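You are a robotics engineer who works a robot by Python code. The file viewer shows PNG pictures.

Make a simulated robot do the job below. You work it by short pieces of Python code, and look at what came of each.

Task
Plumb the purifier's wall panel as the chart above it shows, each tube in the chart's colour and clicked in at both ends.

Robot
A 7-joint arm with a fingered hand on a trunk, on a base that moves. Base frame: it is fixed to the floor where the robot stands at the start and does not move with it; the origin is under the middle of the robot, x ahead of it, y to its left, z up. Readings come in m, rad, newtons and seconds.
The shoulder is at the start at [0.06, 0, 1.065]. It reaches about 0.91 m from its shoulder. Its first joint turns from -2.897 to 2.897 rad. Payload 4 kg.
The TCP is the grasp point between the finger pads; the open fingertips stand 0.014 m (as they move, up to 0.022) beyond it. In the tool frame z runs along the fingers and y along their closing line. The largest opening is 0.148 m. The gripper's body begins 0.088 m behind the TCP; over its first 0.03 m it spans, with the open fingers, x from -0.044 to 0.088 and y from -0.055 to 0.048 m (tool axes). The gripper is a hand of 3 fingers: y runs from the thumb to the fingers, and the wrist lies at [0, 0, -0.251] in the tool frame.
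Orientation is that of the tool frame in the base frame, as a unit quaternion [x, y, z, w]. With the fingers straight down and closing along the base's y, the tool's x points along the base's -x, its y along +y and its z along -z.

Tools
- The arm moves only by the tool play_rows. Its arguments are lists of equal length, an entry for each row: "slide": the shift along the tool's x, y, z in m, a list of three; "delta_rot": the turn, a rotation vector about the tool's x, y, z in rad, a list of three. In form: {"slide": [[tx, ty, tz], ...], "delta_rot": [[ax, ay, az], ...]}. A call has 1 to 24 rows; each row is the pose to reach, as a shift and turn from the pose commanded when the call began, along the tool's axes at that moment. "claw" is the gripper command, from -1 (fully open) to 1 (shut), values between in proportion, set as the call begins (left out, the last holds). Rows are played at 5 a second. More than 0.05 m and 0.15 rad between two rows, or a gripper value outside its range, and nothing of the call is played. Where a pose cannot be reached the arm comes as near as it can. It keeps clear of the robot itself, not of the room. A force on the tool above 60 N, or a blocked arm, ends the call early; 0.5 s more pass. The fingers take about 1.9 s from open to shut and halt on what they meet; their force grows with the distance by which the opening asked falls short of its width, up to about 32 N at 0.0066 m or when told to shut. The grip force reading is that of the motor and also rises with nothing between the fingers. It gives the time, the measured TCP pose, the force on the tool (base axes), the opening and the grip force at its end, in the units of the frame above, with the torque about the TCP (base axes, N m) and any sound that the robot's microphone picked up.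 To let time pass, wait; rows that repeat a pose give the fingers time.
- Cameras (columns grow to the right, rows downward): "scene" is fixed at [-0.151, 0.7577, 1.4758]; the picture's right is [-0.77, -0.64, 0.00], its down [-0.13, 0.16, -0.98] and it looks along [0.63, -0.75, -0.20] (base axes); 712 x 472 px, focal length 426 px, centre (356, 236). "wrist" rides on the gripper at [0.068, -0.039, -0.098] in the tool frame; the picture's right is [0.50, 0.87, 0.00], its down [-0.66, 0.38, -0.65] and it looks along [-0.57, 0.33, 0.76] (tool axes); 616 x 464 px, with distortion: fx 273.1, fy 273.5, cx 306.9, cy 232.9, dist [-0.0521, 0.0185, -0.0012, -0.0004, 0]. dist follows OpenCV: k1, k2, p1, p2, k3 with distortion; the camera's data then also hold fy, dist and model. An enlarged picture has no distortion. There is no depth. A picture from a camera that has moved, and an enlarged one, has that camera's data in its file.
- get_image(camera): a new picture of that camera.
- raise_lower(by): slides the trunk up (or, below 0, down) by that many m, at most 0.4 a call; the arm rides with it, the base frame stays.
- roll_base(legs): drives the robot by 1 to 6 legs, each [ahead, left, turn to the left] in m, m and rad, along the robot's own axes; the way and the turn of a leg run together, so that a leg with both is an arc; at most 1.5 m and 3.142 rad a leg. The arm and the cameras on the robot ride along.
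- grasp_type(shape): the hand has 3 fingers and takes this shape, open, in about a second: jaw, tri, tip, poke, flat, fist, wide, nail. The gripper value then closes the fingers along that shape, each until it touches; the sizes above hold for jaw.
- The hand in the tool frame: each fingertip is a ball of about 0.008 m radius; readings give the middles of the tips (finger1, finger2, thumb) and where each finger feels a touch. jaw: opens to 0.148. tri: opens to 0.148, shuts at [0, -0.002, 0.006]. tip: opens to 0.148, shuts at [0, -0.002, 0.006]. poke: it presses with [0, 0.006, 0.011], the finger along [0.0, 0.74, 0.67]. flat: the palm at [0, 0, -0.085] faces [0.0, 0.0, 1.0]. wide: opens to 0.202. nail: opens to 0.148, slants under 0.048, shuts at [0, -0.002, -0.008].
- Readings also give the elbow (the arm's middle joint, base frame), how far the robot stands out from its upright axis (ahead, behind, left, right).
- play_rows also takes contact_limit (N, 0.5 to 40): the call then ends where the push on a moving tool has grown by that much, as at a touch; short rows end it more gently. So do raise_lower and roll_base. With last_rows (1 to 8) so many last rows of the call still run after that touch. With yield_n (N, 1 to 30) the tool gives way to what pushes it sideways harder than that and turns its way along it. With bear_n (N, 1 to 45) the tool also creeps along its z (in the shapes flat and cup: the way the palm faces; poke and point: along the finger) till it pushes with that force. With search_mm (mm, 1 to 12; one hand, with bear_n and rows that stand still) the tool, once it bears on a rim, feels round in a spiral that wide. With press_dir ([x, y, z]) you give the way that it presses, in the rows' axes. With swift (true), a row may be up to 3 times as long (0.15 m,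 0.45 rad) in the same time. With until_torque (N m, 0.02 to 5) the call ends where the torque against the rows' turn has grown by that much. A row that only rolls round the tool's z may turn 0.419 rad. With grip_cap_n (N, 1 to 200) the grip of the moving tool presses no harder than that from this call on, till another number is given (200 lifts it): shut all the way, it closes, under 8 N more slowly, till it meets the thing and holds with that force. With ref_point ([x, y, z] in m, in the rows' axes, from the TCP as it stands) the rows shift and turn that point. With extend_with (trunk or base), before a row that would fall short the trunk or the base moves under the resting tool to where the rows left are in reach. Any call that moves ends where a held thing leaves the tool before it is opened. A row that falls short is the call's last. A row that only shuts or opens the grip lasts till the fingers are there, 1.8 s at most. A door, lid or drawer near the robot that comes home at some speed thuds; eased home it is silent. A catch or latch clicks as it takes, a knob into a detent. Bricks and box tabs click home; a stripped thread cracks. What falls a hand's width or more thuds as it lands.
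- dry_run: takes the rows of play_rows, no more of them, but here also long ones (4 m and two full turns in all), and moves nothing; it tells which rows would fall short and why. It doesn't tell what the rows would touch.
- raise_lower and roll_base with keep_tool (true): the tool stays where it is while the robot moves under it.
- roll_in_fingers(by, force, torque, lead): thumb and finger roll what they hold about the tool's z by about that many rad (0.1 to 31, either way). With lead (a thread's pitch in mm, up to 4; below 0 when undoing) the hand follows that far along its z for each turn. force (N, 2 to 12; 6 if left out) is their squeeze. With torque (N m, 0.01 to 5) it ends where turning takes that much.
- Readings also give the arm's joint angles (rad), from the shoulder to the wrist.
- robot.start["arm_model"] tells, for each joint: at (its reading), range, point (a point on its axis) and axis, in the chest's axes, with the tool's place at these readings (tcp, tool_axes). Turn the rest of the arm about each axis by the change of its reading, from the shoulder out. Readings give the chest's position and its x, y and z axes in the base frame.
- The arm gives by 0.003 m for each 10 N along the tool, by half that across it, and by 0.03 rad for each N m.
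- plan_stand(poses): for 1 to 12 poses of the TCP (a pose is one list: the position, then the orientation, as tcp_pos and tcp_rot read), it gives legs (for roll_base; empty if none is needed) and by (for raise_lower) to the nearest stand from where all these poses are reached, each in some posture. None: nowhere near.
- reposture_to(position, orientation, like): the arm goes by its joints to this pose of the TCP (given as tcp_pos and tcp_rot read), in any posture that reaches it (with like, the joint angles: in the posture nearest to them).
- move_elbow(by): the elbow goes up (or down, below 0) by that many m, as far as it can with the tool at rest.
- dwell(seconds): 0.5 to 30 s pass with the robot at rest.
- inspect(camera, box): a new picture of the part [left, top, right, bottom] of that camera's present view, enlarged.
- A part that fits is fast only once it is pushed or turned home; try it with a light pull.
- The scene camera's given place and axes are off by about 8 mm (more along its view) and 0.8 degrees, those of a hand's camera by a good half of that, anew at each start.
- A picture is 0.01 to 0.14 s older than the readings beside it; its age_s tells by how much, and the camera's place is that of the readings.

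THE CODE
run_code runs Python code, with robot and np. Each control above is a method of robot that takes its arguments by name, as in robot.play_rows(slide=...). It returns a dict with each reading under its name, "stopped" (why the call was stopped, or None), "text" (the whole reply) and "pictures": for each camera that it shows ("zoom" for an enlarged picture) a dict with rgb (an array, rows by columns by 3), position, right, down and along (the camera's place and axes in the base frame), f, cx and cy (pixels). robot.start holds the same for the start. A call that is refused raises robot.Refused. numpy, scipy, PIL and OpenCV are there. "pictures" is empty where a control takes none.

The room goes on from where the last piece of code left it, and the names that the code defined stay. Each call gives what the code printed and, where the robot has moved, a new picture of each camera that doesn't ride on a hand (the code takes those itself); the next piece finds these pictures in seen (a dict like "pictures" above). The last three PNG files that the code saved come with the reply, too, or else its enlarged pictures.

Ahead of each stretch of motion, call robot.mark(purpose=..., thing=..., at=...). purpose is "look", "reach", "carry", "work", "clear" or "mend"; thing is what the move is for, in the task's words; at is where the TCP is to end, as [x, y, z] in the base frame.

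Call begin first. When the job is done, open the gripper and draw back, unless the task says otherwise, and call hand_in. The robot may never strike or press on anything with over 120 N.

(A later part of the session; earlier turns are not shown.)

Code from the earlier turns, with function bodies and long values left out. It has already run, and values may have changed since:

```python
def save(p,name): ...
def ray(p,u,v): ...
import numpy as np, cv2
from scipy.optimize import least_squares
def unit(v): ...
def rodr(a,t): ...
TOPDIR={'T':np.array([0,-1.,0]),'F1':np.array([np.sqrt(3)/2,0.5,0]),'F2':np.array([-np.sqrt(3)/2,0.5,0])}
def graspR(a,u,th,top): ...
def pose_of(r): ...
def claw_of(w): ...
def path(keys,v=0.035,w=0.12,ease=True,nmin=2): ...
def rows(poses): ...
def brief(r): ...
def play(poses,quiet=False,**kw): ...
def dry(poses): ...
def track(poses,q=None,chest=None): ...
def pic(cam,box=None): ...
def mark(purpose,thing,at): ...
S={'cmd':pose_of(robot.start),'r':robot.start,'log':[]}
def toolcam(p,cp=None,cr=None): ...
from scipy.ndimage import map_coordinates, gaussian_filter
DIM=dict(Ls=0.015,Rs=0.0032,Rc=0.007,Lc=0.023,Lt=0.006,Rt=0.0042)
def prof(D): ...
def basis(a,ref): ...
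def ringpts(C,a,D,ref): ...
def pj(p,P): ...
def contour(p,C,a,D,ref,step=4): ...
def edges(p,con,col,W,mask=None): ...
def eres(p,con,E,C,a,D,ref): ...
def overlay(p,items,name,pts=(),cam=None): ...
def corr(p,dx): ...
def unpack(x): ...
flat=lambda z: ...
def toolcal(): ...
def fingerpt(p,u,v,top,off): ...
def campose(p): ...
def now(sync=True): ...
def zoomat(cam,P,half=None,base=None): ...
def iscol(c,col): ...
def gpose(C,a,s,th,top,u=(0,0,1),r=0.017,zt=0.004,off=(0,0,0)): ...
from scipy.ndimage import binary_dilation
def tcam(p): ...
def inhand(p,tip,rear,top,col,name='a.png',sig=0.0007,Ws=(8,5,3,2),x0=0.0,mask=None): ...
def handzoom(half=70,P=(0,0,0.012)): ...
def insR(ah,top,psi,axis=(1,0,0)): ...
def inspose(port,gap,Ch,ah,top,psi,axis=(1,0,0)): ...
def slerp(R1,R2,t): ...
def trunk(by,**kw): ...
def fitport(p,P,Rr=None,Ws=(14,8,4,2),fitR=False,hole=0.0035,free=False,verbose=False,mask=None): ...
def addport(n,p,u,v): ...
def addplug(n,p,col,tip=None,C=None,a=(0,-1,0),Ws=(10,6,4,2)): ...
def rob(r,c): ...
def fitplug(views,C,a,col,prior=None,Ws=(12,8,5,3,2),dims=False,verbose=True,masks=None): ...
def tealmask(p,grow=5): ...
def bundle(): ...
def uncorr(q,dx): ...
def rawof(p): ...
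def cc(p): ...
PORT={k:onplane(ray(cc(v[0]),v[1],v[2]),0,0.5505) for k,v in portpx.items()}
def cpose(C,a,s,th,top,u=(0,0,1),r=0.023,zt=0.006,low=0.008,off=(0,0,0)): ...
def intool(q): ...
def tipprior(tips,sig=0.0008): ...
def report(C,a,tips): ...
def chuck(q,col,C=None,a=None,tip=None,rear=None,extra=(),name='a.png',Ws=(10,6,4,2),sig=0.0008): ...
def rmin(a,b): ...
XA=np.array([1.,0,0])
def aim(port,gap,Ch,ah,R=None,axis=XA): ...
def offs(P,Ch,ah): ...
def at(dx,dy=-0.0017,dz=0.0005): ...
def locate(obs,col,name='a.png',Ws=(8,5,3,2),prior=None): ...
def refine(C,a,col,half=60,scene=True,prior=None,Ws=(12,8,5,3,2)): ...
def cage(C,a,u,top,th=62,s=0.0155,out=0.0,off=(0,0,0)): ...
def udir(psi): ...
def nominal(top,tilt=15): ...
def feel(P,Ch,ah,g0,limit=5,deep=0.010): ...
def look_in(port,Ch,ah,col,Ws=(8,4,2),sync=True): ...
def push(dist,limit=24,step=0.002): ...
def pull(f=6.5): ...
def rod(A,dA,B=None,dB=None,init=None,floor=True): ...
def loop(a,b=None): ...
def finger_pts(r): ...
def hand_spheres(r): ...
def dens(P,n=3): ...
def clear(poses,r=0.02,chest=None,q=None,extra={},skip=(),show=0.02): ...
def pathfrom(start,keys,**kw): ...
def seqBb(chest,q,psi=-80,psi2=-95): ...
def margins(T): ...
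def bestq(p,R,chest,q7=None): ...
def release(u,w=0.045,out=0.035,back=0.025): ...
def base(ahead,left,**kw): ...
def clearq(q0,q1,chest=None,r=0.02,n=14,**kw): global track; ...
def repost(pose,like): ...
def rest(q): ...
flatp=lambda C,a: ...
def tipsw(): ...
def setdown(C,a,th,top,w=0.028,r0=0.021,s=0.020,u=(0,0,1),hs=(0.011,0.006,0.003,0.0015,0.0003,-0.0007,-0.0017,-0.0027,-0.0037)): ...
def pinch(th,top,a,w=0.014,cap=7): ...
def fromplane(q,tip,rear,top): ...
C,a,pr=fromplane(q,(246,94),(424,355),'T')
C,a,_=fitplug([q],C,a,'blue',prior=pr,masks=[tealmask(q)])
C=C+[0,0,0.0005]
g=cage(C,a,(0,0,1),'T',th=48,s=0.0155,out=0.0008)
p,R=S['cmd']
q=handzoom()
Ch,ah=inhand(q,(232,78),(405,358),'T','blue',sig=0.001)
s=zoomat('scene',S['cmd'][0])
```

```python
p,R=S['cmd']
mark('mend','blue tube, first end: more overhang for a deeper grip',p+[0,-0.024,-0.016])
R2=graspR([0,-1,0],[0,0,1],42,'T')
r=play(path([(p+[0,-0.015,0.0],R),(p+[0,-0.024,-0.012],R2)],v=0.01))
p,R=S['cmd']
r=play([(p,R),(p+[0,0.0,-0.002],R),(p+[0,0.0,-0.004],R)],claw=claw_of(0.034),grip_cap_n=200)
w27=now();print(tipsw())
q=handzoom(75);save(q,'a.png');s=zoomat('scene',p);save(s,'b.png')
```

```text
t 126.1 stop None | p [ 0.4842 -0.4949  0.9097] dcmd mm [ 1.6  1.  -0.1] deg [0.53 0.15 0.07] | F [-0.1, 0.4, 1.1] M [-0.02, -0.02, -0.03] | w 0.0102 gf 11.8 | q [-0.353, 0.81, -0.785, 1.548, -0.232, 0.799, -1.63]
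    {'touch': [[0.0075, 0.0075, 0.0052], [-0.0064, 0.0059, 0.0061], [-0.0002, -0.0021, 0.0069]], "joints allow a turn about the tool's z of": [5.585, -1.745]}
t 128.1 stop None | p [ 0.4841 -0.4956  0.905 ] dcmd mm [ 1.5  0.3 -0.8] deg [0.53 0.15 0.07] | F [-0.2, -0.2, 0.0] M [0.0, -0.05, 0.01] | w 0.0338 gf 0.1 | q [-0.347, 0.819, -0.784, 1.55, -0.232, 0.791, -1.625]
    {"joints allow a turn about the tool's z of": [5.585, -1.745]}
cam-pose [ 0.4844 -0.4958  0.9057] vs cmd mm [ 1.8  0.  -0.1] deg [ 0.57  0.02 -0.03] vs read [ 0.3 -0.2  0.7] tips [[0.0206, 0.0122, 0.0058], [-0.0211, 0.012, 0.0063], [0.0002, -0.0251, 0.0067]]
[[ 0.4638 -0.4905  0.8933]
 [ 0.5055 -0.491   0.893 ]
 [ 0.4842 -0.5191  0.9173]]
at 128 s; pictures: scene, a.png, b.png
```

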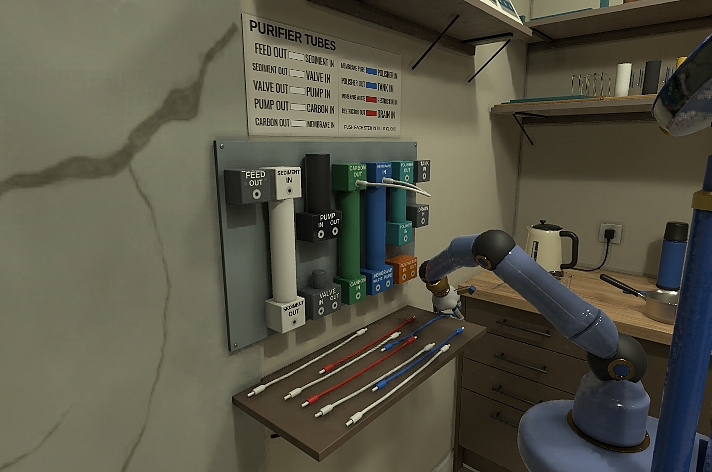

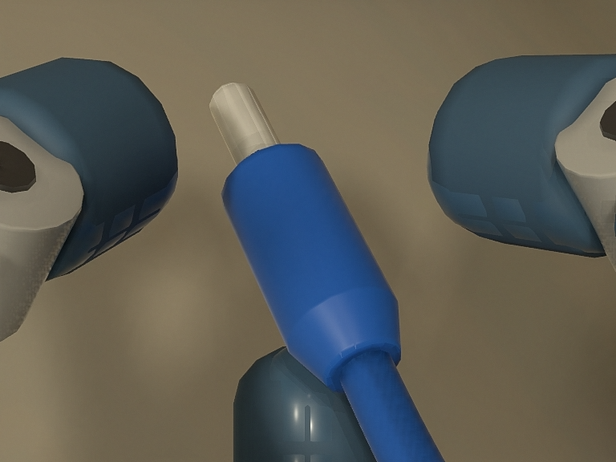

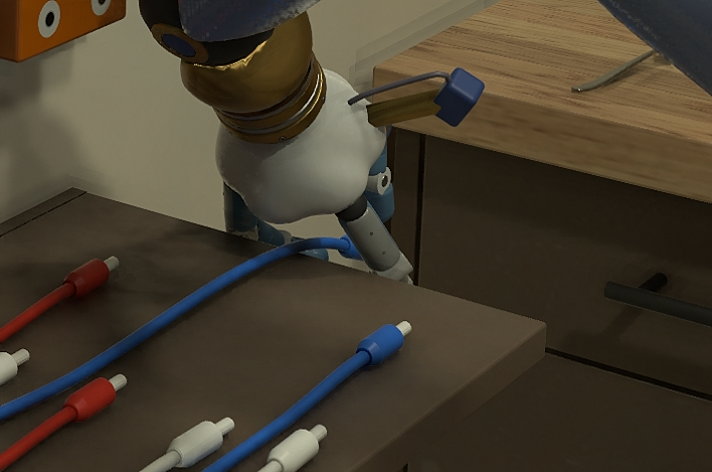

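```python
WTHR=120
C,a,pr=fromplane(q,(227,94),(366,369),'T')
C,a,_=fitplug([q],C,a,'blue',prior=pr,masks=[tealmask(q)]);overlay(q,[(C,a)],'a.png');overlay(s,[(C,a)],'b.png')
dr=np.degrees(np.arcsin(-a[2]));print('droop',dr)
for th in (62,65,68):
    g=cage(C,a,(0,0,1),'T',th=th,s=0.0155,out=-0.001)
    print(g[0]-S['cmd'][0]);clear([g],r=0.024);
```

```text
len 0.047794892790103266
C [ 0.4835 -0.5123  0.8957] a [-0.0275 -0.9289 -0.3693] n [197] med res [0.16]
droop 21.67463768935696
[-0.0004  0.0015 -0.0014]
  n 1 q end [-0.33  0.82 -0.77  1.53 -0.21  0.82 -1.62] err 0.0000 lim 1.04@j4 |q6|min 0.82 dq 0.00 | shelf 1@0 F1, blocks 14@0 wrist
[-0.0004  0.0017 -0.0016]
  n 1 q end [-0.38  0.85 -0.81  1.54 -0.24  0.81 -1.58] err 0.0000 lim 1.03@j4 |q6|min 0.81 dq 0.00 | shelf -2@0 F1, blocks 13@0 wrist
[-0.0004  0.0019 -0.0017]
  n 1 q end [-0.41  0.88 -0.84  1.55 -0.26  0.8  -1.53] err 0.0000 lim 1.02@j4 |q6|min 0.80 dq 0.00 | shelf -6@0 F1, blocks 13@0 wrist
at 128 s; pictures: a.png, b.png
```

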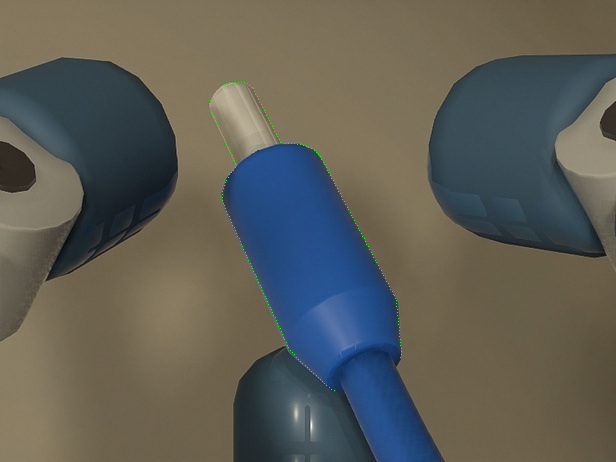

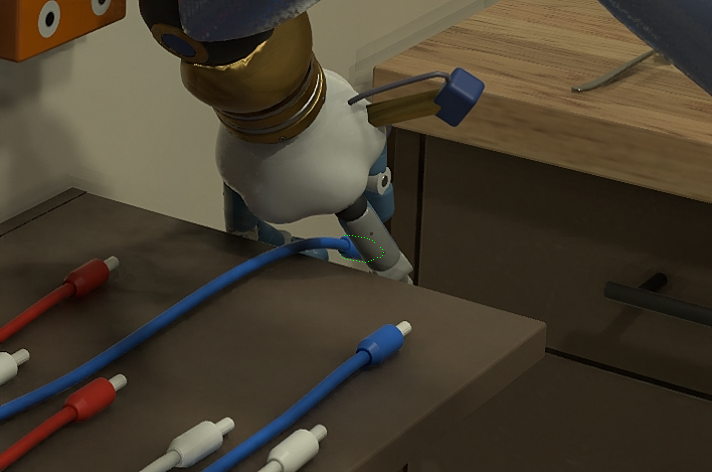

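```python
g=cage(C,a,(0,0,1),'T',th=62.5,s=0.0155,out=-0.001)
mark('reach','blue tube, first end',g[0])
r=play([g]*6,claw=1,grip_cap_n=7)
now(False);print(tipsw());q=handzoom();save(q,'b.png')
def predict_inhand(C,a,pose):
    p,R=pose;return R.T@(C-p),R.T@a
Ch,ah=predict_inhand(C,a,g);Ch,ah=chuck(q,'blue',Ch,ah,Ws=(16,10,6,4,2))
```

```text
t 129.6 stop None | p [ 0.4853 -0.4948  0.9028] dcmd mm [ 1.3 -0.5 -1.5] deg [ 0.22 -0.03 -0.01] | F [0.0, -0.2, 0.2] M [0.02, 0.0, -0.01] | w 0.0114 gf 7.1 | q [-0.337, 0.826, -0.775, 1.527, -0.215, 0.82, -1.614]
    {'mean force': [0.0, -0.08, 0.03], 'touch': [[0.0054, 0.0038, 0.0041], [-0.0072, 0.0044, 0.0034], [-0.0007, -0.0073, 0.0075]], "joints allow a turn about the tool's z of": [5.411, -1.745]}
cam-pose [ 0.4849 -0.4951  0.9034] vs cmd mm [ 0.8 -0.8 -0.9] deg [ 0.05  0.02 -0.08] vs read [-0.4 -0.3  0.6] tips [[0.0104, 0.0059, 0.0047], [-0.0114, 0.0061, 0.0058], [-0.0006, -0.0131, 0.0052]]
[[ 0.4745 -0.4933  0.896 ]
 [ 0.4963 -0.4946  0.895 ]
 [ 0.485  -0.5084  0.908 ]]
C [-0.0005 -0.0047  0.0184] a [-0.0029 -0.3312  0.9436] n [95] med res [0.34]
   tilt from z 19.3 toward az -91 | s [16.4 15.4  9.6] dist [12.1 12.5 12.3] tip [-0.0005 -0.0099  0.0334]
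at 130 s; pictures: scene, b.png, a.png
```

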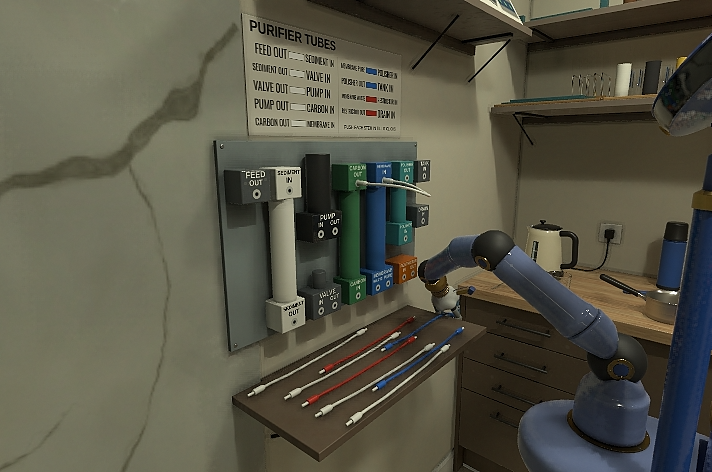

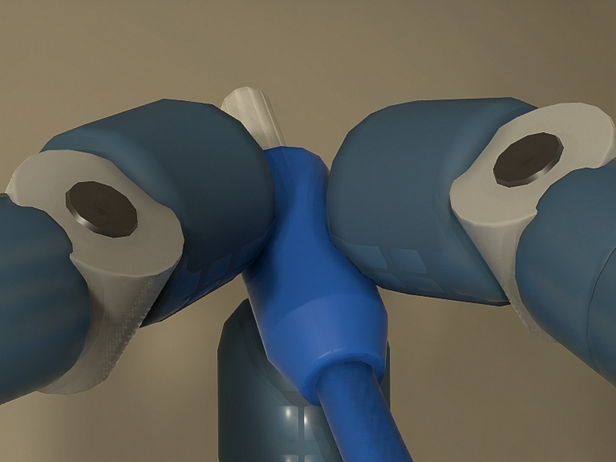

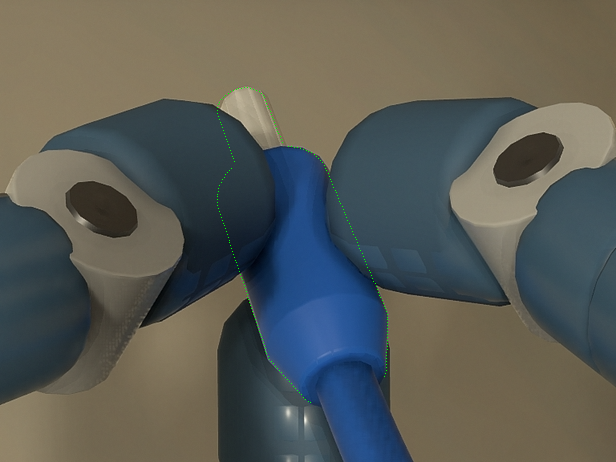

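```python
port=PORT['POL_OUT'];E=S['cmd'];Ch,ah=nominal('T',16);Ch=Ch-ah*0.001
for psi in (-45,-30,-15):
    G=aim(port,0.026,Ch,ah,graspR(XA,udir(psi),74,'T'))
    keys=[(E[0]+[-0.005,0.0,0.06],E[1]),(E[0]+[-0.04,0.06,0.24],slerp(E[1],G[1],0.3)),(np.array([0.44,-0.31,1.35]),slerp(E[1],G[1],0.9)),G]
    ps=path(keys,v=0.03,w=0.10);clear(ps+[aim(port,-0.016,Ch,ah,G[1])],r=0.012)
psi=-30
G=aim(port,0.026,Ch,ah,graspR(XA,udir(psi),74,'T'))
keys=[(E[0]+[-0.005,0.0,0.06],E[1]),(E[0]+[-0.04,0.06,0.24],slerp(E[1],G[1],0.3)),(np.array([0.44,-0.31,1.35]),slerp(E[1],G[1],0.9)),G]
ps=path(keys,v=0.03,w=0.10);dry(ps+[aim(port,-0.025,Ch,ah,G[1])]);
```

```text
n 22 q end [-1.52 -0.58 -1.11  1.55 -0.81  0.48 -2.06] err 0.0000 lim 0.73@j4 |q6|min 0.48 dq 0.19 | shelf 9@0 F1, blocks 2@21 T
  n 22 q end [-1.56 -0.57 -1.09  1.51 -0.93  0.59 -2.2 ] err 0.0000 lim 0.72@j4 |q6|min 0.59 dq 0.19 | shelf 9@0 F1, blocks 2@21 T
  n 22 q end [-1.59 -0.55 -1.09  1.5  -1.04  0.67 -2.34] err 0.0000 lim 0.66@j7 |q6|min 0.67 dq 0.20 | shelf 9@0 F1, blocks 2@21 T
every row is in reach
fingertips at the last pose, as now bent (base frame): [[0.545, -0.291, 1.365], [0.546, -0.273, 1.375], [0.55, -0.292, 1.385]]
at 134 s; pictures: scene
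```

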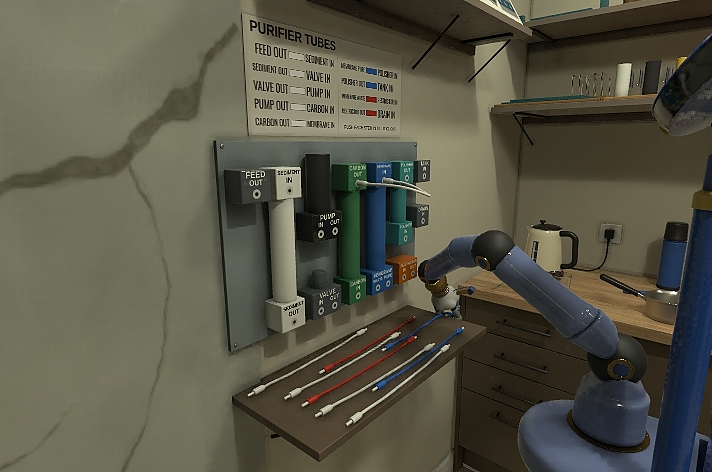

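```python
keys=[(E[0]+[-0.005,0.0,0.08],E[1]),(np.array([0.475,-0.44,1.28]),slerp(E[1],G[1],0.2)),(np.array([0.455,-0.35,1.385]),slerp(E[1],G[1],0.8)),(G[0]-XA*0.02,G[1]),G]
ps=path(keys,v=0.036,w=0.115);clear(ps+[aim(port,-0.016,Ch,ah,G[1])],r=0.012)
mark('carry','blue tube, first end, to POLISHER OUT',aim(port,0,Ch,ah,G[1])[0])
r=play(ps,claw=1,grip_cap_n=22)
w28=now();q=handzoom(80,(0,0,0.025));s=zoomat('scene',port-[0.04,0,0]);save(q,'c.png')
WTHR=50
Ch,ah=chuck(q,'blue',Ch,ah,Ws=(20,12,6,4,2));overlay(intool(s),[(Ch,ah)],'b.png')
P,Rs,n=fitport(q,port,Rr=0.00945,hole=0.00365,verbose=True,mask=tealmask(q));offs(P,Ch,ah)
```

```text
n 24 q end [-1.34 -0.36 -1.15  1.51 -0.34  0.44 -2.6 ] err 0.0000 lim 0.41@j7 |q6|min 0.44 dq 0.27 | shelf 11@0 F1, blocks 2@23 T
t 139.5 stop None | p [ 0.4899 -0.2867  1.3765] dcmd mm [ 0.2  1.9 -1. ] deg [-0.58  0.13 -0.07] | F [-1.1, 0.2, -0.2] M [-0.01, -0.03, -0.01] | w 0.0113 gf 21.8 | q [-1.101, -0.438, -0.881, 1.632, -0.459, 0.463, -2.491]
    {'touch': [[0.003, 0.0039, 0.0035], [-0.0079, 0.0045, 0.0047], [-0.0011, -0.0053, 0.0052]], "joints allow a turn about the tool's z of": [6.283, -0.873]}
cam-pose [ 0.4913 -0.2869  1.3767] vs cmd mm [ 1.6  1.7 -0.8] deg [-0.42  0.06 -0.17] vs read [ 1.4 -0.2  0.2] tips [[0.0074, 0.0052, 0.0052], [-0.0115, 0.0062, 0.0053], [0.0003, -0.0083, 0.0038]]
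C [-0.0039 -0.0005  0.0176] a [-0.1269 -0.1638  0.9783] n [29] med res [0.5]
   tilt from z 12.0 toward az -128 | s [14.5 12.2 12.8] dist [10.2 10.3 10.3] tip [-0.0059 -0.0031  0.0331]
port [ 0.5504 -0.29    1.3754] R [9.4506 3.6618] n [7, 72] res 0.2
tip-port mm [-26.4  11.2  -1.2] axis deg (left,up) [ 9.3 -2.1]
at 141 s; pictures: scene, c.png, a.png, b.png
```

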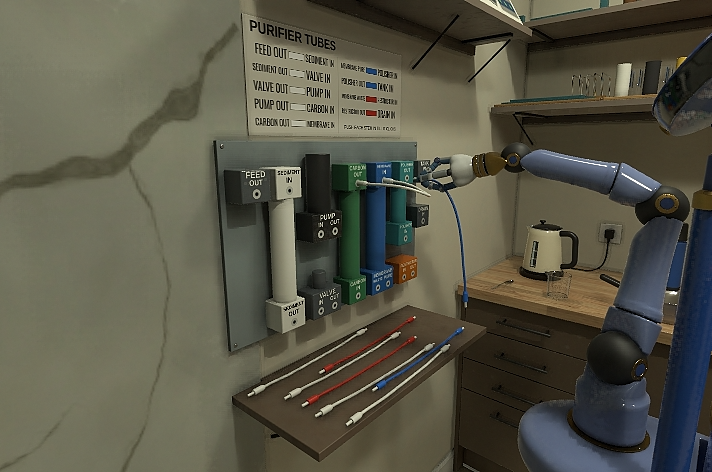

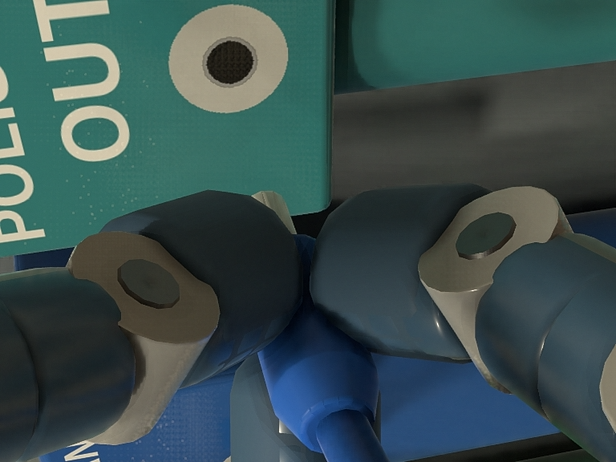

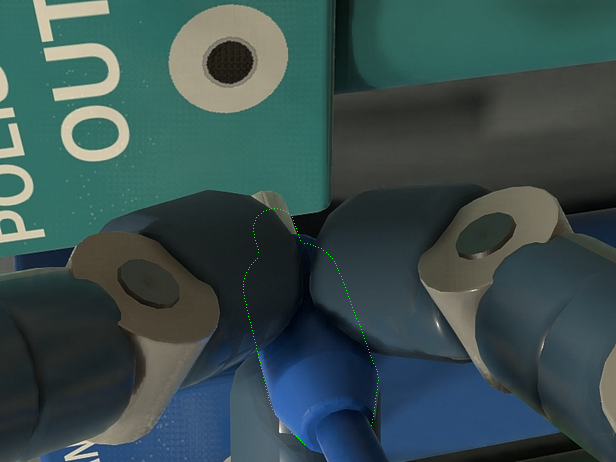

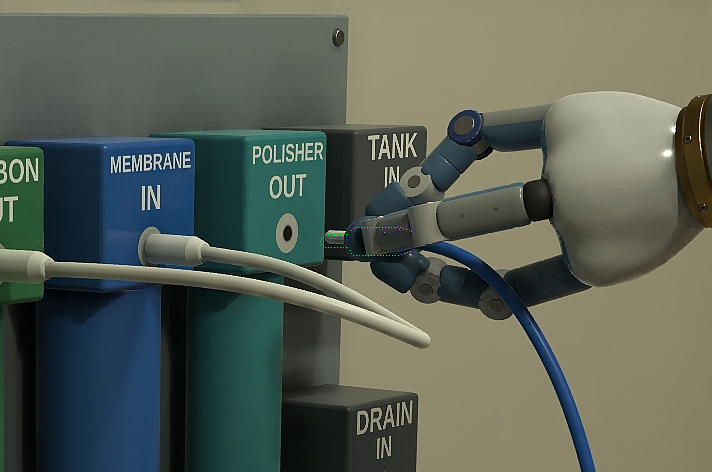

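```python
def fingermask(p,grow=4):
    from scipy.ndimage import binary_opening
    im=gaussian_filter(p['rgb'].astype(float),(1,1,0));R,G,B=im[...,0],im[...,1],im[...,2]
    m=(B>R*1.15+2)&(B<1.42*G)&(B>G*1.04)&(G>R*1.05)
    m=binary_dilation(binary_opening(m,iterations=4),iterations=grow)
    return lambda E:m[np.clip(E[:,1].astype(int),0,m.shape[0]-1),np.clip(E[:,0].astype(int),0,m.shape[1]-1)]
tealmask=fingermask
def scene_rel(s,port,P):
    """the scene camera shifted so that the port, as it sees it, lies at P (the wrist camera's place for it)"""
    o=dict(s);o['position']=s['position']+(P-port);return o
def chuckpts(q,tip,rear,s=None,stip=None,srear=None,sig=0.0008):
    t=intool(q);tips=np.array(S['r']['fingertips']);pr=tipprior(tips,sig);st=intool(s) if s is not None else None
    def f(x):
        C_=x[:3];a_=unit([x[3],x[4],1]);E=[C_+a_*0.0152,C_-a_*0.0296];uv=pj(t,E);o=[(uv-[tip,rear]).ravel()/3,pr(C_,a_),x[3:]/0.5]
        if stip is not None:o.append((pj(st,E[0])[0]-stip)/1.5)
        if srear is not None:o.append((pj(st,E[1])[0]-srear)/2)
        return np.concatenate(o)
    so=least_squares(f,[0,0,0.018,0,0],x_scale=[1e-3,1e-3,1e-3,.02,.02]);x=so.x;C=x[:3];a=unit([x[3],x[4],1]);print('   pts res',np.round(so.fun,1));report(C,a,tips);return C,a
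P,Rs,n=fitport(q,port,Rr=0.00945,hole=0.00365,verbose=True)
sr=scene_rel(s,port,P)
Ch,ah=chuckpts(q,(270,204),(337,425),sr,(327,237));offs(P,Ch,ah)
Ch2,ah2=chuck(q,'blue',Ch,ah,Ws=(5,3,2));overlay(intool(sr),[(Ch2,ah2)],'b.png');offs(P,Ch2,ah2)
```

```text
port [ 0.5541 -0.2877  1.3749] R [9.4548 3.7509] n [72, 72] res 0.38
   pts res [-0.4  0.1 -0.2 -0.7  0.1 -0.9  0.8 -0.1 -0.5  1.3  0.6]
   tilt from z 13.8 toward az -101 | s [16.  15.3 13.9] dist [10.5  9.6 11. ] tip [-0.0041 -0.005   0.0351]
tip-port mm [-27.7   6.8  -0.5] axis deg (left,up) [ 3.3 -0.9]
C [-0.0031 -0.0018  0.0185] a [-0.0579 -0.2425  0.9684] n [54] med res [0.19]
   tilt from z 14.4 toward az -103 | s [15.2 14.2 12.8] dist [10.3 10.3 10.2] tip [-0.004  -0.0057  0.0339]
tip-port mm [-28.7   6.2   0.3] axis deg (left,up) [ 3.7 -0.1]
at 141 s; pictures: a.png, b.png
```

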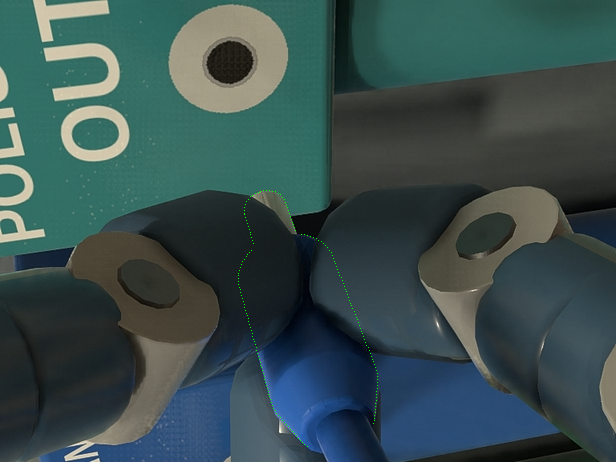

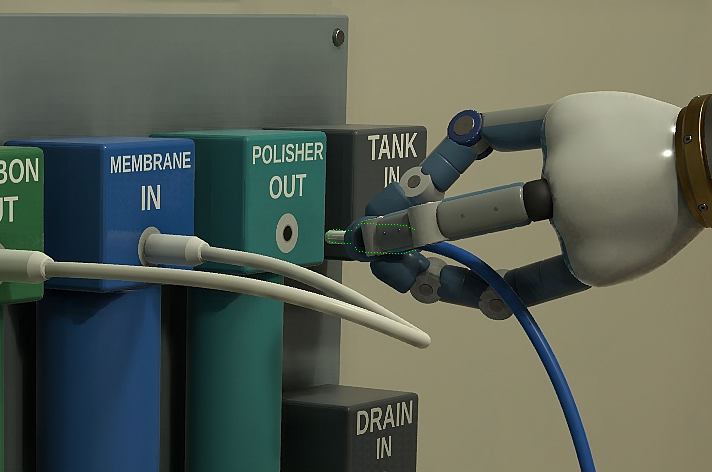

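```python
Ch,ah=Ch2,ah2;S['P']=P
def look_in(port,Ch,ah,col,Ws=(8,4,2),sync=True):
    now(sync);q=handzoom(75,tuple(Ch));s=zoomat('scene',port-[0.02,0,0]);save(q,'a.png');save(s,'b.png');S['q']=(q,s)
    return offs(S['P'],Ch,ah)
mark('work','blue tube: push the stem into POLISHER OUT',aim(P,-0.016,Ch,ah)[0])
r=feel(P,Ch,ah,0.028)
d=look_in(port,Ch,ah,'blue')
```

```text
t 144.2 stop stopped in row 12: the force on the tool changed by as much as was asked; the commanded pose now lies on the row's line, as far along as the tool got | p [ 0.5249 -0.2914  1.3762] dcmd mm [0. 0. 0.] deg [0. 0. 0.] | F [0.8, -1.9, -1.0] M [0.03, -0.02, -0.05] | w 0.0114 gf 22.2 | q [-1.199, -0.323, -1.038, 1.553, -0.41, 0.426, -2.478]
    {'touch': [[0.003, 0.0059, 0.004], [-0.0075, 0.0048, 0.0055], [-0.0026, -0.0046, 0.0057]], "joints allow a turn about the tool's z of": [6.283, -1.047], 'stopped in row 12': "the force on the tool changed by as much as was asked; the commanded pose now lies on the row's line, as far along as the tool got"}
cam-pose [ 0.5246 -0.2911  1.3772] vs cmd mm [-0.3  0.3  1. ] deg [-0.04 -0.19 -0.04] vs read [-0.3  0.3  1. ] tips [[0.0083, 0.0064, 0.0051], [-0.012, 0.0055, 0.0058], [0.0008, -0.0094, 0.0034]]
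tip-port mm [ 4.9 -0.2  0.9] axis deg (left,up) [ 0.1 -0. ]
at 144 s; pictures: scene, a.png, b.png
```

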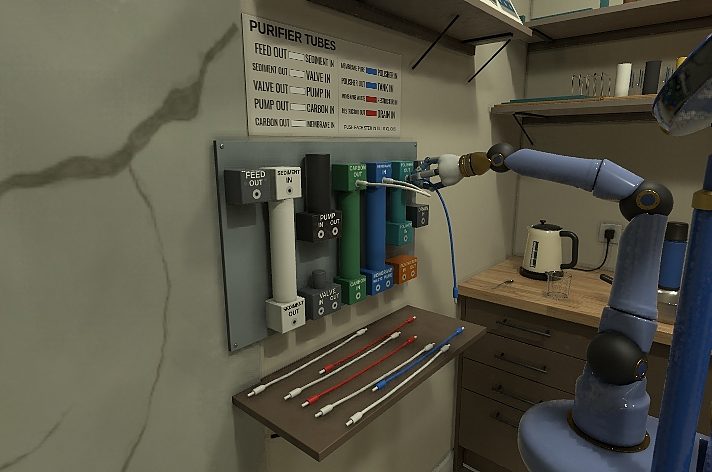

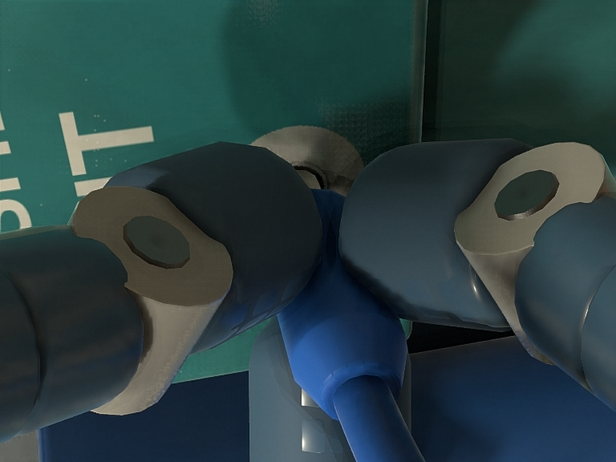

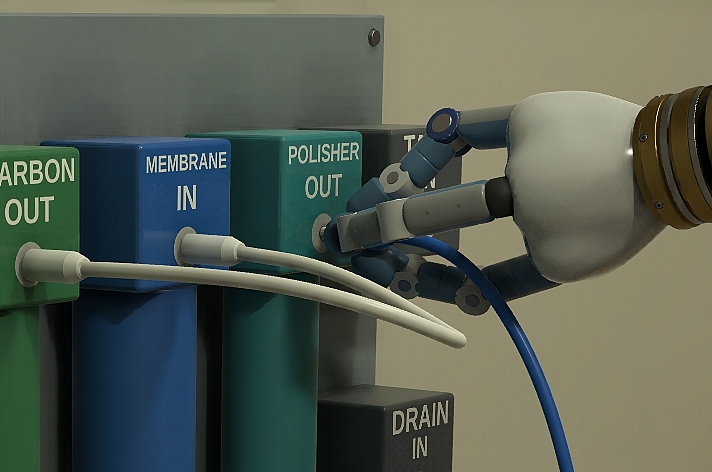

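```python
def pull(f=6.5):
    r=S['r'];p,R=S['cmd']
    d=(-r['force'][0]+f)*0.00046+0.0025
    mark('work','light pull to check that the stem is fast',np.array(r['tcp_pos'])-XA*0.001)
    x0=r['tcp_pos'][0];r=play([(p-XA*d*k,R) for k in (0.35,0.7,0.9,1,1,1)]);print('   moved back mm',round((x0-r['tcp_pos'][0])*1e3,1));return r
r=push(0.019)
if r.get('heard'): r=pull()
d=look_in(port,Ch,ah,'blue',sync=False)
```

```text
t 146.9 stop None | p [ 0.5354 -0.2909  1.3779] dcmd mm [-8.2  0.2  0.7] deg [-0.    0.08  0.2 ] | F [-17.5, 0.4, -0.6] M [0.02, 0.03, -0.01] | w 0.012 gf 22.2 | q [-1.316, -0.302, -1.164, 1.51, -0.374, 0.424, -2.513]
    {'touch': [[0.0035, 0.0061, 0.004], [-0.0071, 0.0059, 0.0033], [-0.0017, -0.004, 0.004]], "joints allow a turn about the tool's z of": [6.109, -1.047], 'heard': 'snap'}
t 148.2 stop None | p [ 0.5342 -0.2909  1.3755] dcmd mm [ 4.1  0.2 -1.7] deg [-0.09 -0.05 -0.  ] | F [8.0, -2.0, 3.0] M [0.01, -0.1, -0.07] | w 0.0126 gf 21.6 | q [-1.246, -0.309, -1.093, 1.538, -0.394, 0.414, -2.489]
    {'mean force': [8.56, -1.49, 2.63], 'touch': [[0.0041, 0.0038, 0.0034], [-0.0073, 0.0044, 0.0043], [-0.0003, -0.0045, 0.0057]], "joints allow a turn about the tool's z of": [6.283, -1.047]}
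   moved back mm 1.2
cam-pose [ 0.5341 -0.2904  1.377 ] vs cmd mm [ 4.   0.7 -0.2] deg [ 0.05 -0.   -0.05] vs read [-0.1  0.5  1.5] tips [[0.0072, 0.005, 0.0047], [-0.0115, 0.0076, 0.006], [-0.0007, -0.0107, 0.0038]]
tip-port mm [14.4  0.5  0.7] axis deg (left,up) [ 0.1 -0. ]
at 148 s; pictures: scene, a.png, b.png
```

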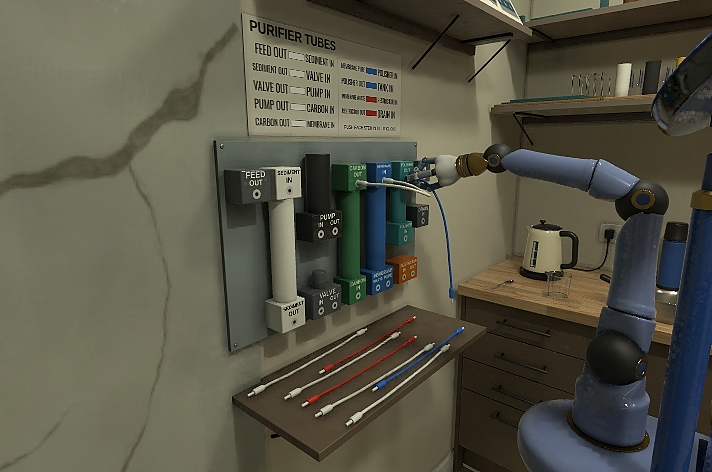

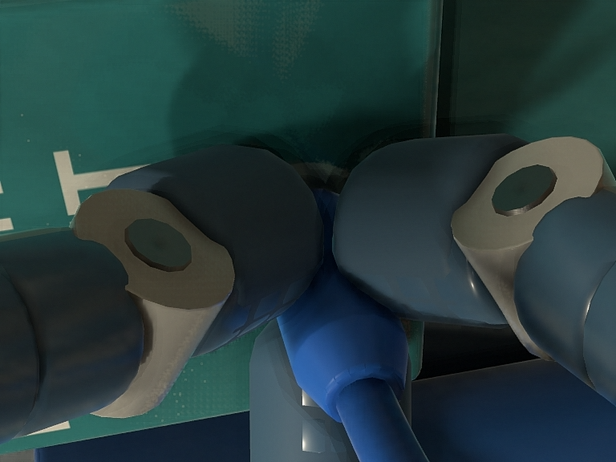

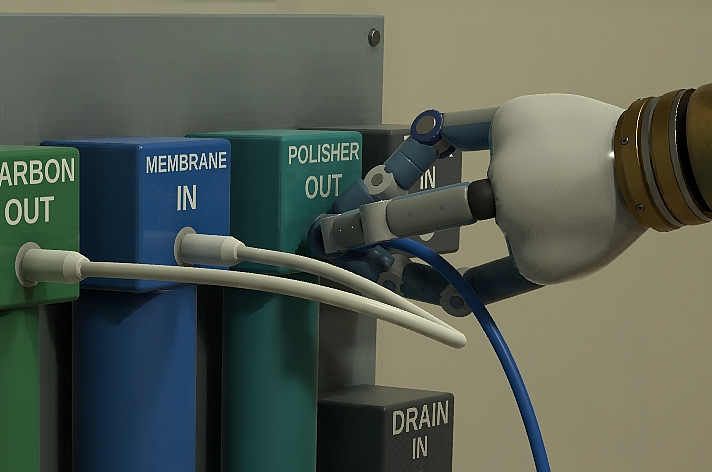

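```python
def hang(name,dz=0):
    P=PORT[name];return np.array([0.3876,P[1]-0.003,P[2]-0.3302+dz]),unit([-0.087,0,-1])
def uaz(az): return np.array([np.cos(np.radians(az)),np.sin(np.radians(az)),0])
p0,R0_=S['cmd'];st=(p0-XA*0.028+udir(-30)*0.04,R0_)
Cd,ad=hang('POL_OUT');Hc=loop('POL_OUT')
for az,psi in ((-90,-65),(-90,-95),(-120,-110),(-135,-125)):
    U=uaz(az);g=cage(Cd,ad,U,'T',out=0.045);print(az,psi)
    keys=[(np.array([0.44,-0.42,1.40]),slerp(st[1],g[1],0.35)),(g[0]+U*0.05+[0,0,0.1],slerp(st[1],g[1],0.95)),g]
    q=clear(pathfrom(st,keys,v=0.04,w=0.13),r=0.03,extra={'own':Hc})
    g=cage(Cd,ad,U,'T');Ch,ah=nominal('T');G=aim(PORT['TANK_IN'],0.026,Ch,ah,graspR(XA,udir(psi),75,'T'))
    keys=[(g[0]+[0,-0.06,0.07],slerp(g[1],G[1],0.25)),(np.array([0.43,-0.39,1.30]),slerp(g[1],G[1],0.8)),(G[0]-XA*0.04,G[1]),G]
    clear([g]+pathfrom(g,keys,v=0.03,w=0.1)+[aim(PORT['TANK_IN'],-0.016,Ch,ah,G[1])],q=q,r=0.012)
```

```text
-90 -65
  n 18 q end [-1.95 -0.63 -1.96  1.41 -0.09  1.59 -1.59] err 0.0000 lim 0.16@j6 |q6|min 0.64 dq 0.17 | 
  n 22 q end [-1.41 -0.62 -1.28  1.49 -0.07  0.4  -2.52] err 0.0000 lim 0.49@j7 |q6|min 0.40 dq 0.20 | blocks 3@21 T
-90 -95
  n 18 q end [-1.95 -0.63 -1.96  1.41 -0.09  1.59 -1.59] err 0.0000 lim 0.16@j6 |q6|min 0.64 dq 0.17 | 
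  n 21 q end [-1.4  -0.68 -1.27  1.6   0.24  0.23 -2.36] err 0.0000 lim 0.49@j6 |q6|min 0.23 dq 0.19 | blocks 3@20 T
-120 -110
  n 20 q end [-1.58 -0.34 -1.82  1.73  0.13  1.28 -1.33] err 0.0000 lim 0.47@j6 |q6|min 0.61 dq 0.11 | 
  n 21 q end [-1.41 -0.75 -1.23  1.66  0.2   0.12 -2.13] err 0.0000 lim 0.68@j4 |q6|min 0.12 dq 0.24 | blocks 3@20 T
-135 -125
  n 20 q end [-0.88 -0.   -1.36  1.87  0.45  1.23 -1.39] err 0.0000 lim 0.52@j7 |q6|min 0.60 dq 0.10 | 
  n 20 q end [-1.42 -0.8  -1.21  1.72  0.04  0.   -1.76] err 0.0000 lim 0.60@j4 |q6|min 0.00 dq 0.21 | blocks 3@19 T
at 148 s; pictures: none, as the robot has not moved
```

```python
r=release(udir(-25),w=0.045,out=0.04)
U=uaz(-108);g=cage(Cd,ad,U,'T',out=0.042);st=S['cmd']
keys=[(np.array([0.44,-0.42,1.40]),slerp(st[1],g[1],0.35)),(g[0]+U*0.05+[0,0,0.1],slerp(st[1],g[1],0.95)),g]
ps=path(keys,v=0.04,w=0.13);clear(ps,r=0.03,extra={'own':Hc})
mark('reach','blue tube, second end',cage(Cd,ad,U,'T')[0])
r=play(ps)
w29=now();save(w29,'c.png');s=zoomat('scene',Cd);q=zoomat('wrist',Cd-ad*0.007,90);save(q,'a.png');save(s,'b.png')
```

```text
t 150.0 stop None | p [ 0.5014 -0.3047  1.4112] dcmd mm [-0.7  3.3 -2.2] deg [-0.09  0.17  0.06] | F [-0.6, 0.3, -0.9] M [-0.05, 0.01, -0.01] | w 0.0457 gf 0.0 | q [-1.18, -0.374, -0.979, 1.461, -0.422, 0.557, -2.512]
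    {"joints allow a turn about the tool's z of": [6.109, -0.873]}
  n 19 q end [-1.76 -0.46 -1.9   1.6   0.03  1.39 -1.42] err 0.0000 lim 0.36@j6 |q6|min 0.62 dq 0.14 | 
t 154.2 stop None | p [ 0.3762 -0.3323  1.065 ] dcmd mm [ 0.5  0.8 -2.1] deg [ 0.47  0.12 -0.27] | F [-0.4, -0.5, -0.1] M [0.0, -0.01, 0.02] | w 0.0452 gf 0.0 | q [-1.749, -0.476, -1.883, 1.614, 0.023, 1.381, -1.407]
    {"joints allow a turn about the tool's z of": [4.538, -2.443]}
cam-pose [ 0.376  -0.3293  1.0655] vs cmd mm [ 0.3  3.9 -1.6] deg [ 0.43  0.16 -0.29] vs read [-0.2  3.   0.5] tips [[0.026, 0.0146, 0.0059], [-0.0256, 0.0158, 0.0059], [0.0, -0.0318, 0.0058]]
at 154 s; pictures: scene, c.png, a.png, b.png
```

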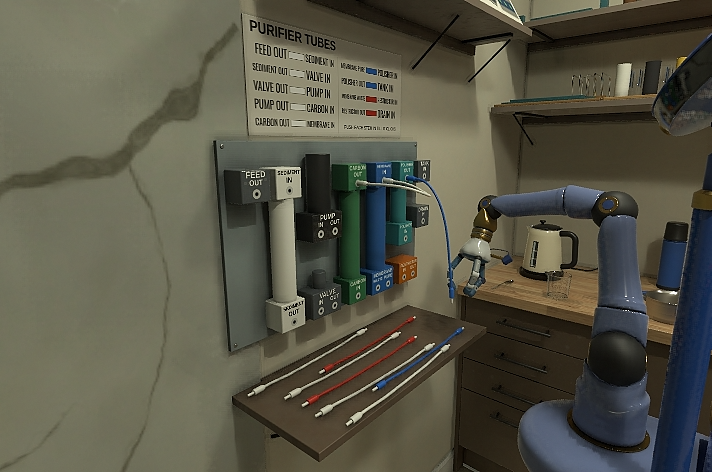

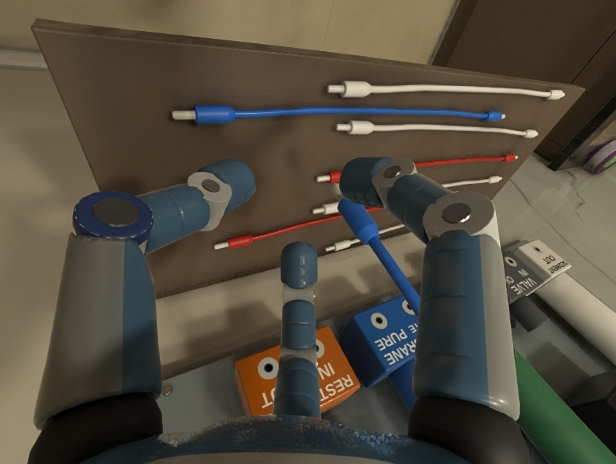

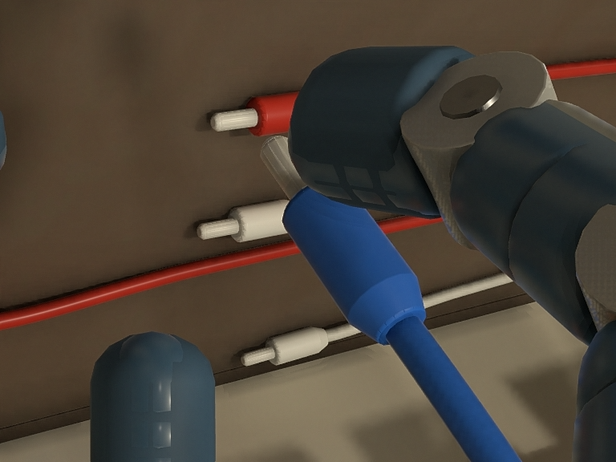

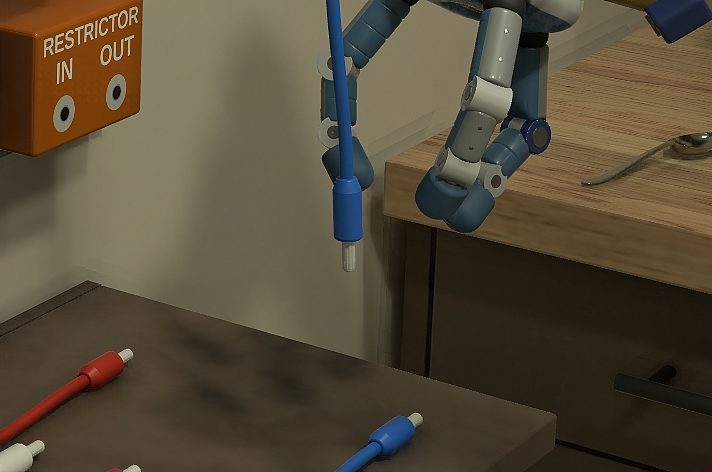

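```python
WTHR=70
Cd,ad=locate([(q,(274,146),(403,326)),(s,(349,270),(346,178))],'blue')
Cd,ad,_=fitplug([q,s],Cd,ad,'blue',masks=[tealmask(q),None],Ws=(6,4,2))
def grab(Cd,ad,U,top,thing,th=64,s=0.0165,cap=14):
    g=cage(Cd,ad,U,top,th=th,s=s)
    mark('reach',thing,g[0])
    ps=path([cage(Cd,ad,U,top,th=th,s=s,out=0.026),g],v=0.018);r=play(ps,contact_limit=None) if False else play(ps)
    r=play([g]*3,claw=1,grip_cap_n=cap)
    now(False);q=handzoom();save(q,'a.png');return q
q=grab(Cd,ad,U,'T','blue tube, second end')
```

```text
tip [ 0.3871 -0.2851  1.0311] rear [ 0.3906 -0.285   1.0759] len 0.044916421062857925 [0. 0.] [0.0004 0.0004]
C [ 0.3883 -0.2851  1.0463] a [-0.073   0.0032 -0.9973] n [117, 68] med res [0.41, 0.23]
t 155.3 stop None | p [ 0.388  -0.2906  1.067 ] dcmd mm [-1.1 -3.3 -0.3] deg [-0.11  0.07  0.15] | F [-0.2, -0.2, -0.3] M [-0.02, -0.03, -0.01] | w 0.0452 gf 0.0 | q [-1.838, -0.429, -1.885, 1.63, 0.031, 1.335, -1.337]
    {"joints allow a turn about the tool's z of": [4.538, -2.443]}
t 157.6 stop None | p [ 0.3881 -0.2906  1.0675] dcmd mm [-1.  -3.3  0.2] deg [-0.14 -0.18  0.21] | F [0.2, 0.1, -0.5] M [0.01, 0.02, 0.02] | w 0.0102 gf 10.0 | q [-1.836, -0.429, -1.883, 1.628, 0.031, 1.337, -1.337]
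    {'mean force': [0.19, -0.06, 0.09], 'touch': [[0.0037, 0.0023, 0.006], [-0.0071, 0.0042, 0.0055], [-0.0018, -0.0077, 0.0073]], "joints allow a turn about the tool's z of": [4.538, -2.443]}
cam-pose [ 0.388  -0.2898  1.069 ] vs cmd mm [-1.1 -2.5  1.7] deg [ 0.02 -0.13  0.07] vs read [-0.1  0.8  1.5] tips [[0.0096, 0.004, 0.0058], [-0.0107, 0.0056, 0.0075], [-0.0001, -0.0137, 0.0055]]
at 158 s; pictures: scene, a.png
```

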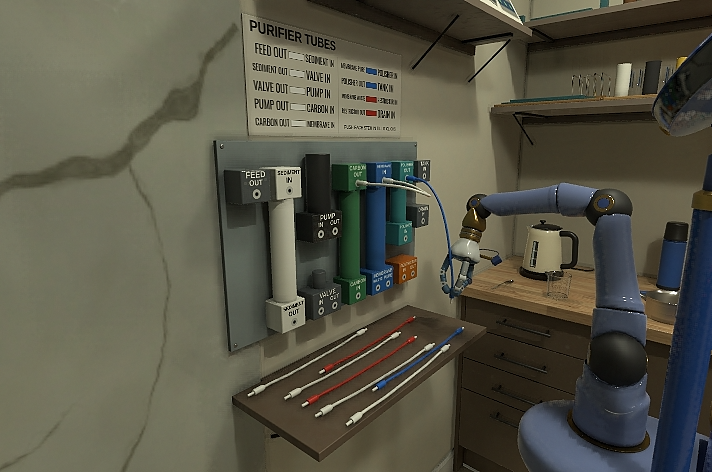

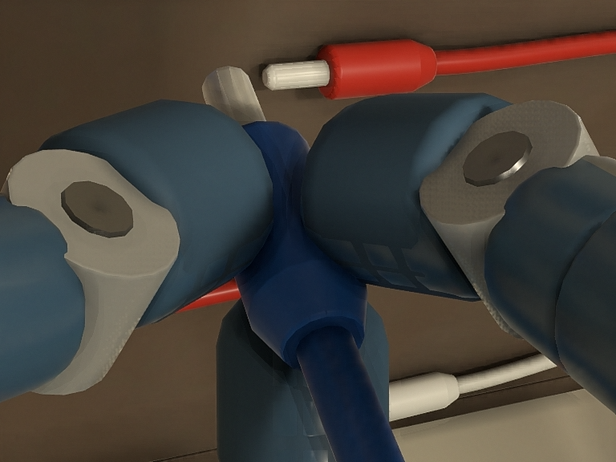

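```python
def arrive(port,top='T'):
    now();q=handzoom(80,(0,0,0.025));s=zoomat('scene',port-[0.04,0,0]);save(q,'a.png');save(s,'b.png');S['q']=(q,s)
    P=fitport2(q,port);S['P']=P;return q,s,P
def fitport2(q,port,mask=None):
    P,Rs,n=fitport(q,port,Rr=0.00945,hole=0.00370,Ws=(20,10,4,2),mask=mask)
    P,Rs,n=fitport(q,P,Rr=0.00945,hole=0.00370,Ws=(4,3,2),free=True,verbose=True,mask=mask);print('   vs table mm',np.round((P-port)*1e3,1));return P
port=PORT['TANK_IN'];Ch,ah=nominal('T');G=aim(port,0.026,Ch,ah,graspR(XA,udir(-80),75,'T'));g=S['cmd']
keys=[(g[0]+[0,-0.06,0.07],slerp(g[1],G[1],0.25)),(np.array([0.43,-0.39,1.30]),slerp(g[1],G[1],0.8)),(G[0]-XA*0.04,G[1]),G]
ps=path(keys,v=0.03,w=0.1);clear(ps+[aim(port,-0.016,Ch,ah,G[1])],r=0.012)
mark('carry','blue tube, second end, to TANK IN',aim(port,0,Ch,ah,G[1])[0])
r=play(ps,claw=1,grip_cap_n=21)
q,s,P=arrive(port)
```

```text
n 21 q end [-1.42 -0.67 -1.26  1.54 -0.01  0.32 -2.36] err 0.0000 lim 0.64@j7 |q6|min 0.32 dq 0.19 | blocks 3@20 T
t 162.1 stop None | p [ 0.4848 -0.3852  1.3776] dcmd mm [-3.8 -0.7  1.1] deg [-0.2  -0.17  0.27] | F [-0.6, 0.2, -0.2] M [-0.06, 0.0, -0.03] | w 0.0107 gf 21.4 | q [-1.243, -0.73, -1.098, 1.655, -0.096, 0.335, -2.286]
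    {'touch': [[0.0031, 0.0033, 0.0055], [-0.0079, 0.0037, 0.0057], [-0.0023, -0.0057, 0.005]], "joints allow a turn about the tool's z of": [6.283, -1.571]}
cam-pose [ 0.4873 -0.3848  1.3779] vs cmd mm [-1.3 -0.3  1.3] deg [-0.14 -0.09  0.42] vs read [2.5 0.4 0.3] tips [[0.0074, 0.0038, 0.005], [-0.0107, 0.0056, 0.0075], [-0.0007, -0.011, 0.0031]]
port [ 0.5519 -0.3828  1.3751] R [9.45   3.6774] n [63, 72] res 0.4
   vs table mm [ 1.5  0.4 -1.2]
at 162 s; pictures: scene, a.png, b.png
```

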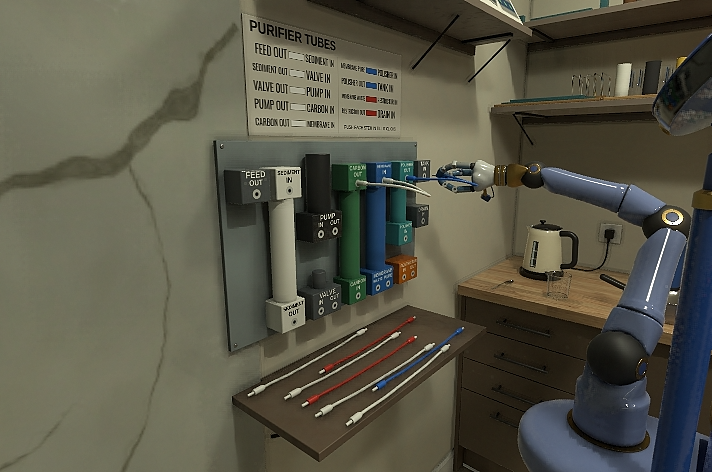

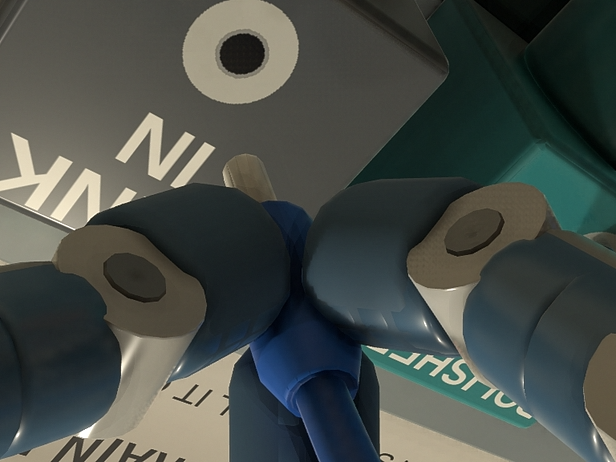

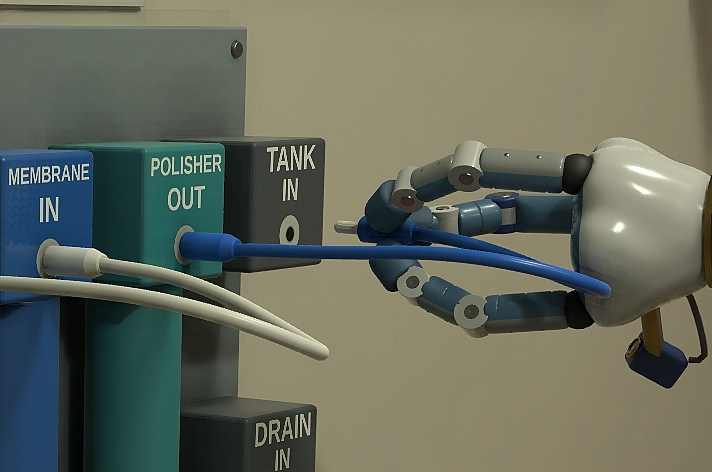

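```python
def measure(port,col,tip,rear,stip=None,srear=None,outline=True):
    q,s=S['q'];P=S['P'];sr=scene_rel(s,port,P)
    C,a=chuckpts(q,tip,rear,sr,stip,srear)
    if outline:
        C2,a2=chuck(q,col,C,a,Ws=(5,3,2))
        t1=C+a*DIM['Ls'];t2=C2+a2*DIM['Ls'];print('   outline vs points: tip mm',np.round((t2-t1)*1e3,1),'deg',round(np.degrees(np.arccos(min(1,a@a2))),1))
        if np.linalg.norm(t2-t1)<0.003:
            a=unit(a+a2);C=(t1+t2)/2-a*DIM['Ls']
    overlay(intool(q),[(C,a)],'a.png');overlay(intool(sr),[(C,a)],'b.png')
    if stip is not None:
        d=unit(P-q['position']);E=C+a*0.0152
        f=lambda t:np.r_[(pj(intool(scene_rel(s,port,P+d*t[0]*1e-3)),E)[0]-stip)/1.5,t[0]/1.3]
        so=least_squares(f,[0.]);print('   scene: port along ray mm',so.x.round(1),'res',so.fun.round(1));P=P+d*so.x[0]*1e-3
    S['P']=P;d=offs(P,C,a);return P,C,a,-d[0]
WTHR=60
P,Ch,ah,gap=measure(port,'blue',(243,167),(316,392),(336,226),(413,234))
```

```text
pts res [-0.2  0.2  0.1  0.1 -0.7  0.7 -0.  -0.  -0.6 -0.3  0.2 -0.1 -1.1]
   tilt from z 16.9 toward az -92 | s [19.8 17.8 17.3] dist [10.1 11.1 10.6] tip [-0.0021 -0.0106  0.0379]
C [-0.002  -0.0056  0.0226] a [-0.0083 -0.3073  0.9516] n [58] med res [0.22]
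   tilt from z 17.9 toward az -92 | s [19.8 17.8 17. ] dist [ 9.9 10.7 11.2] tip [-0.0022 -0.0105  0.0378]
   outline vs points: tip mm [-0.1  0.1 -0.1] deg 1.0
   scene: port along ray mm [0.1] res [-0.1  0.2  0.1]
tip-port mm [-25.3  -1.7   5. ] axis deg (left,up) [-1.9  1. ]
at 162 s; pictures: a.png, b.png
```

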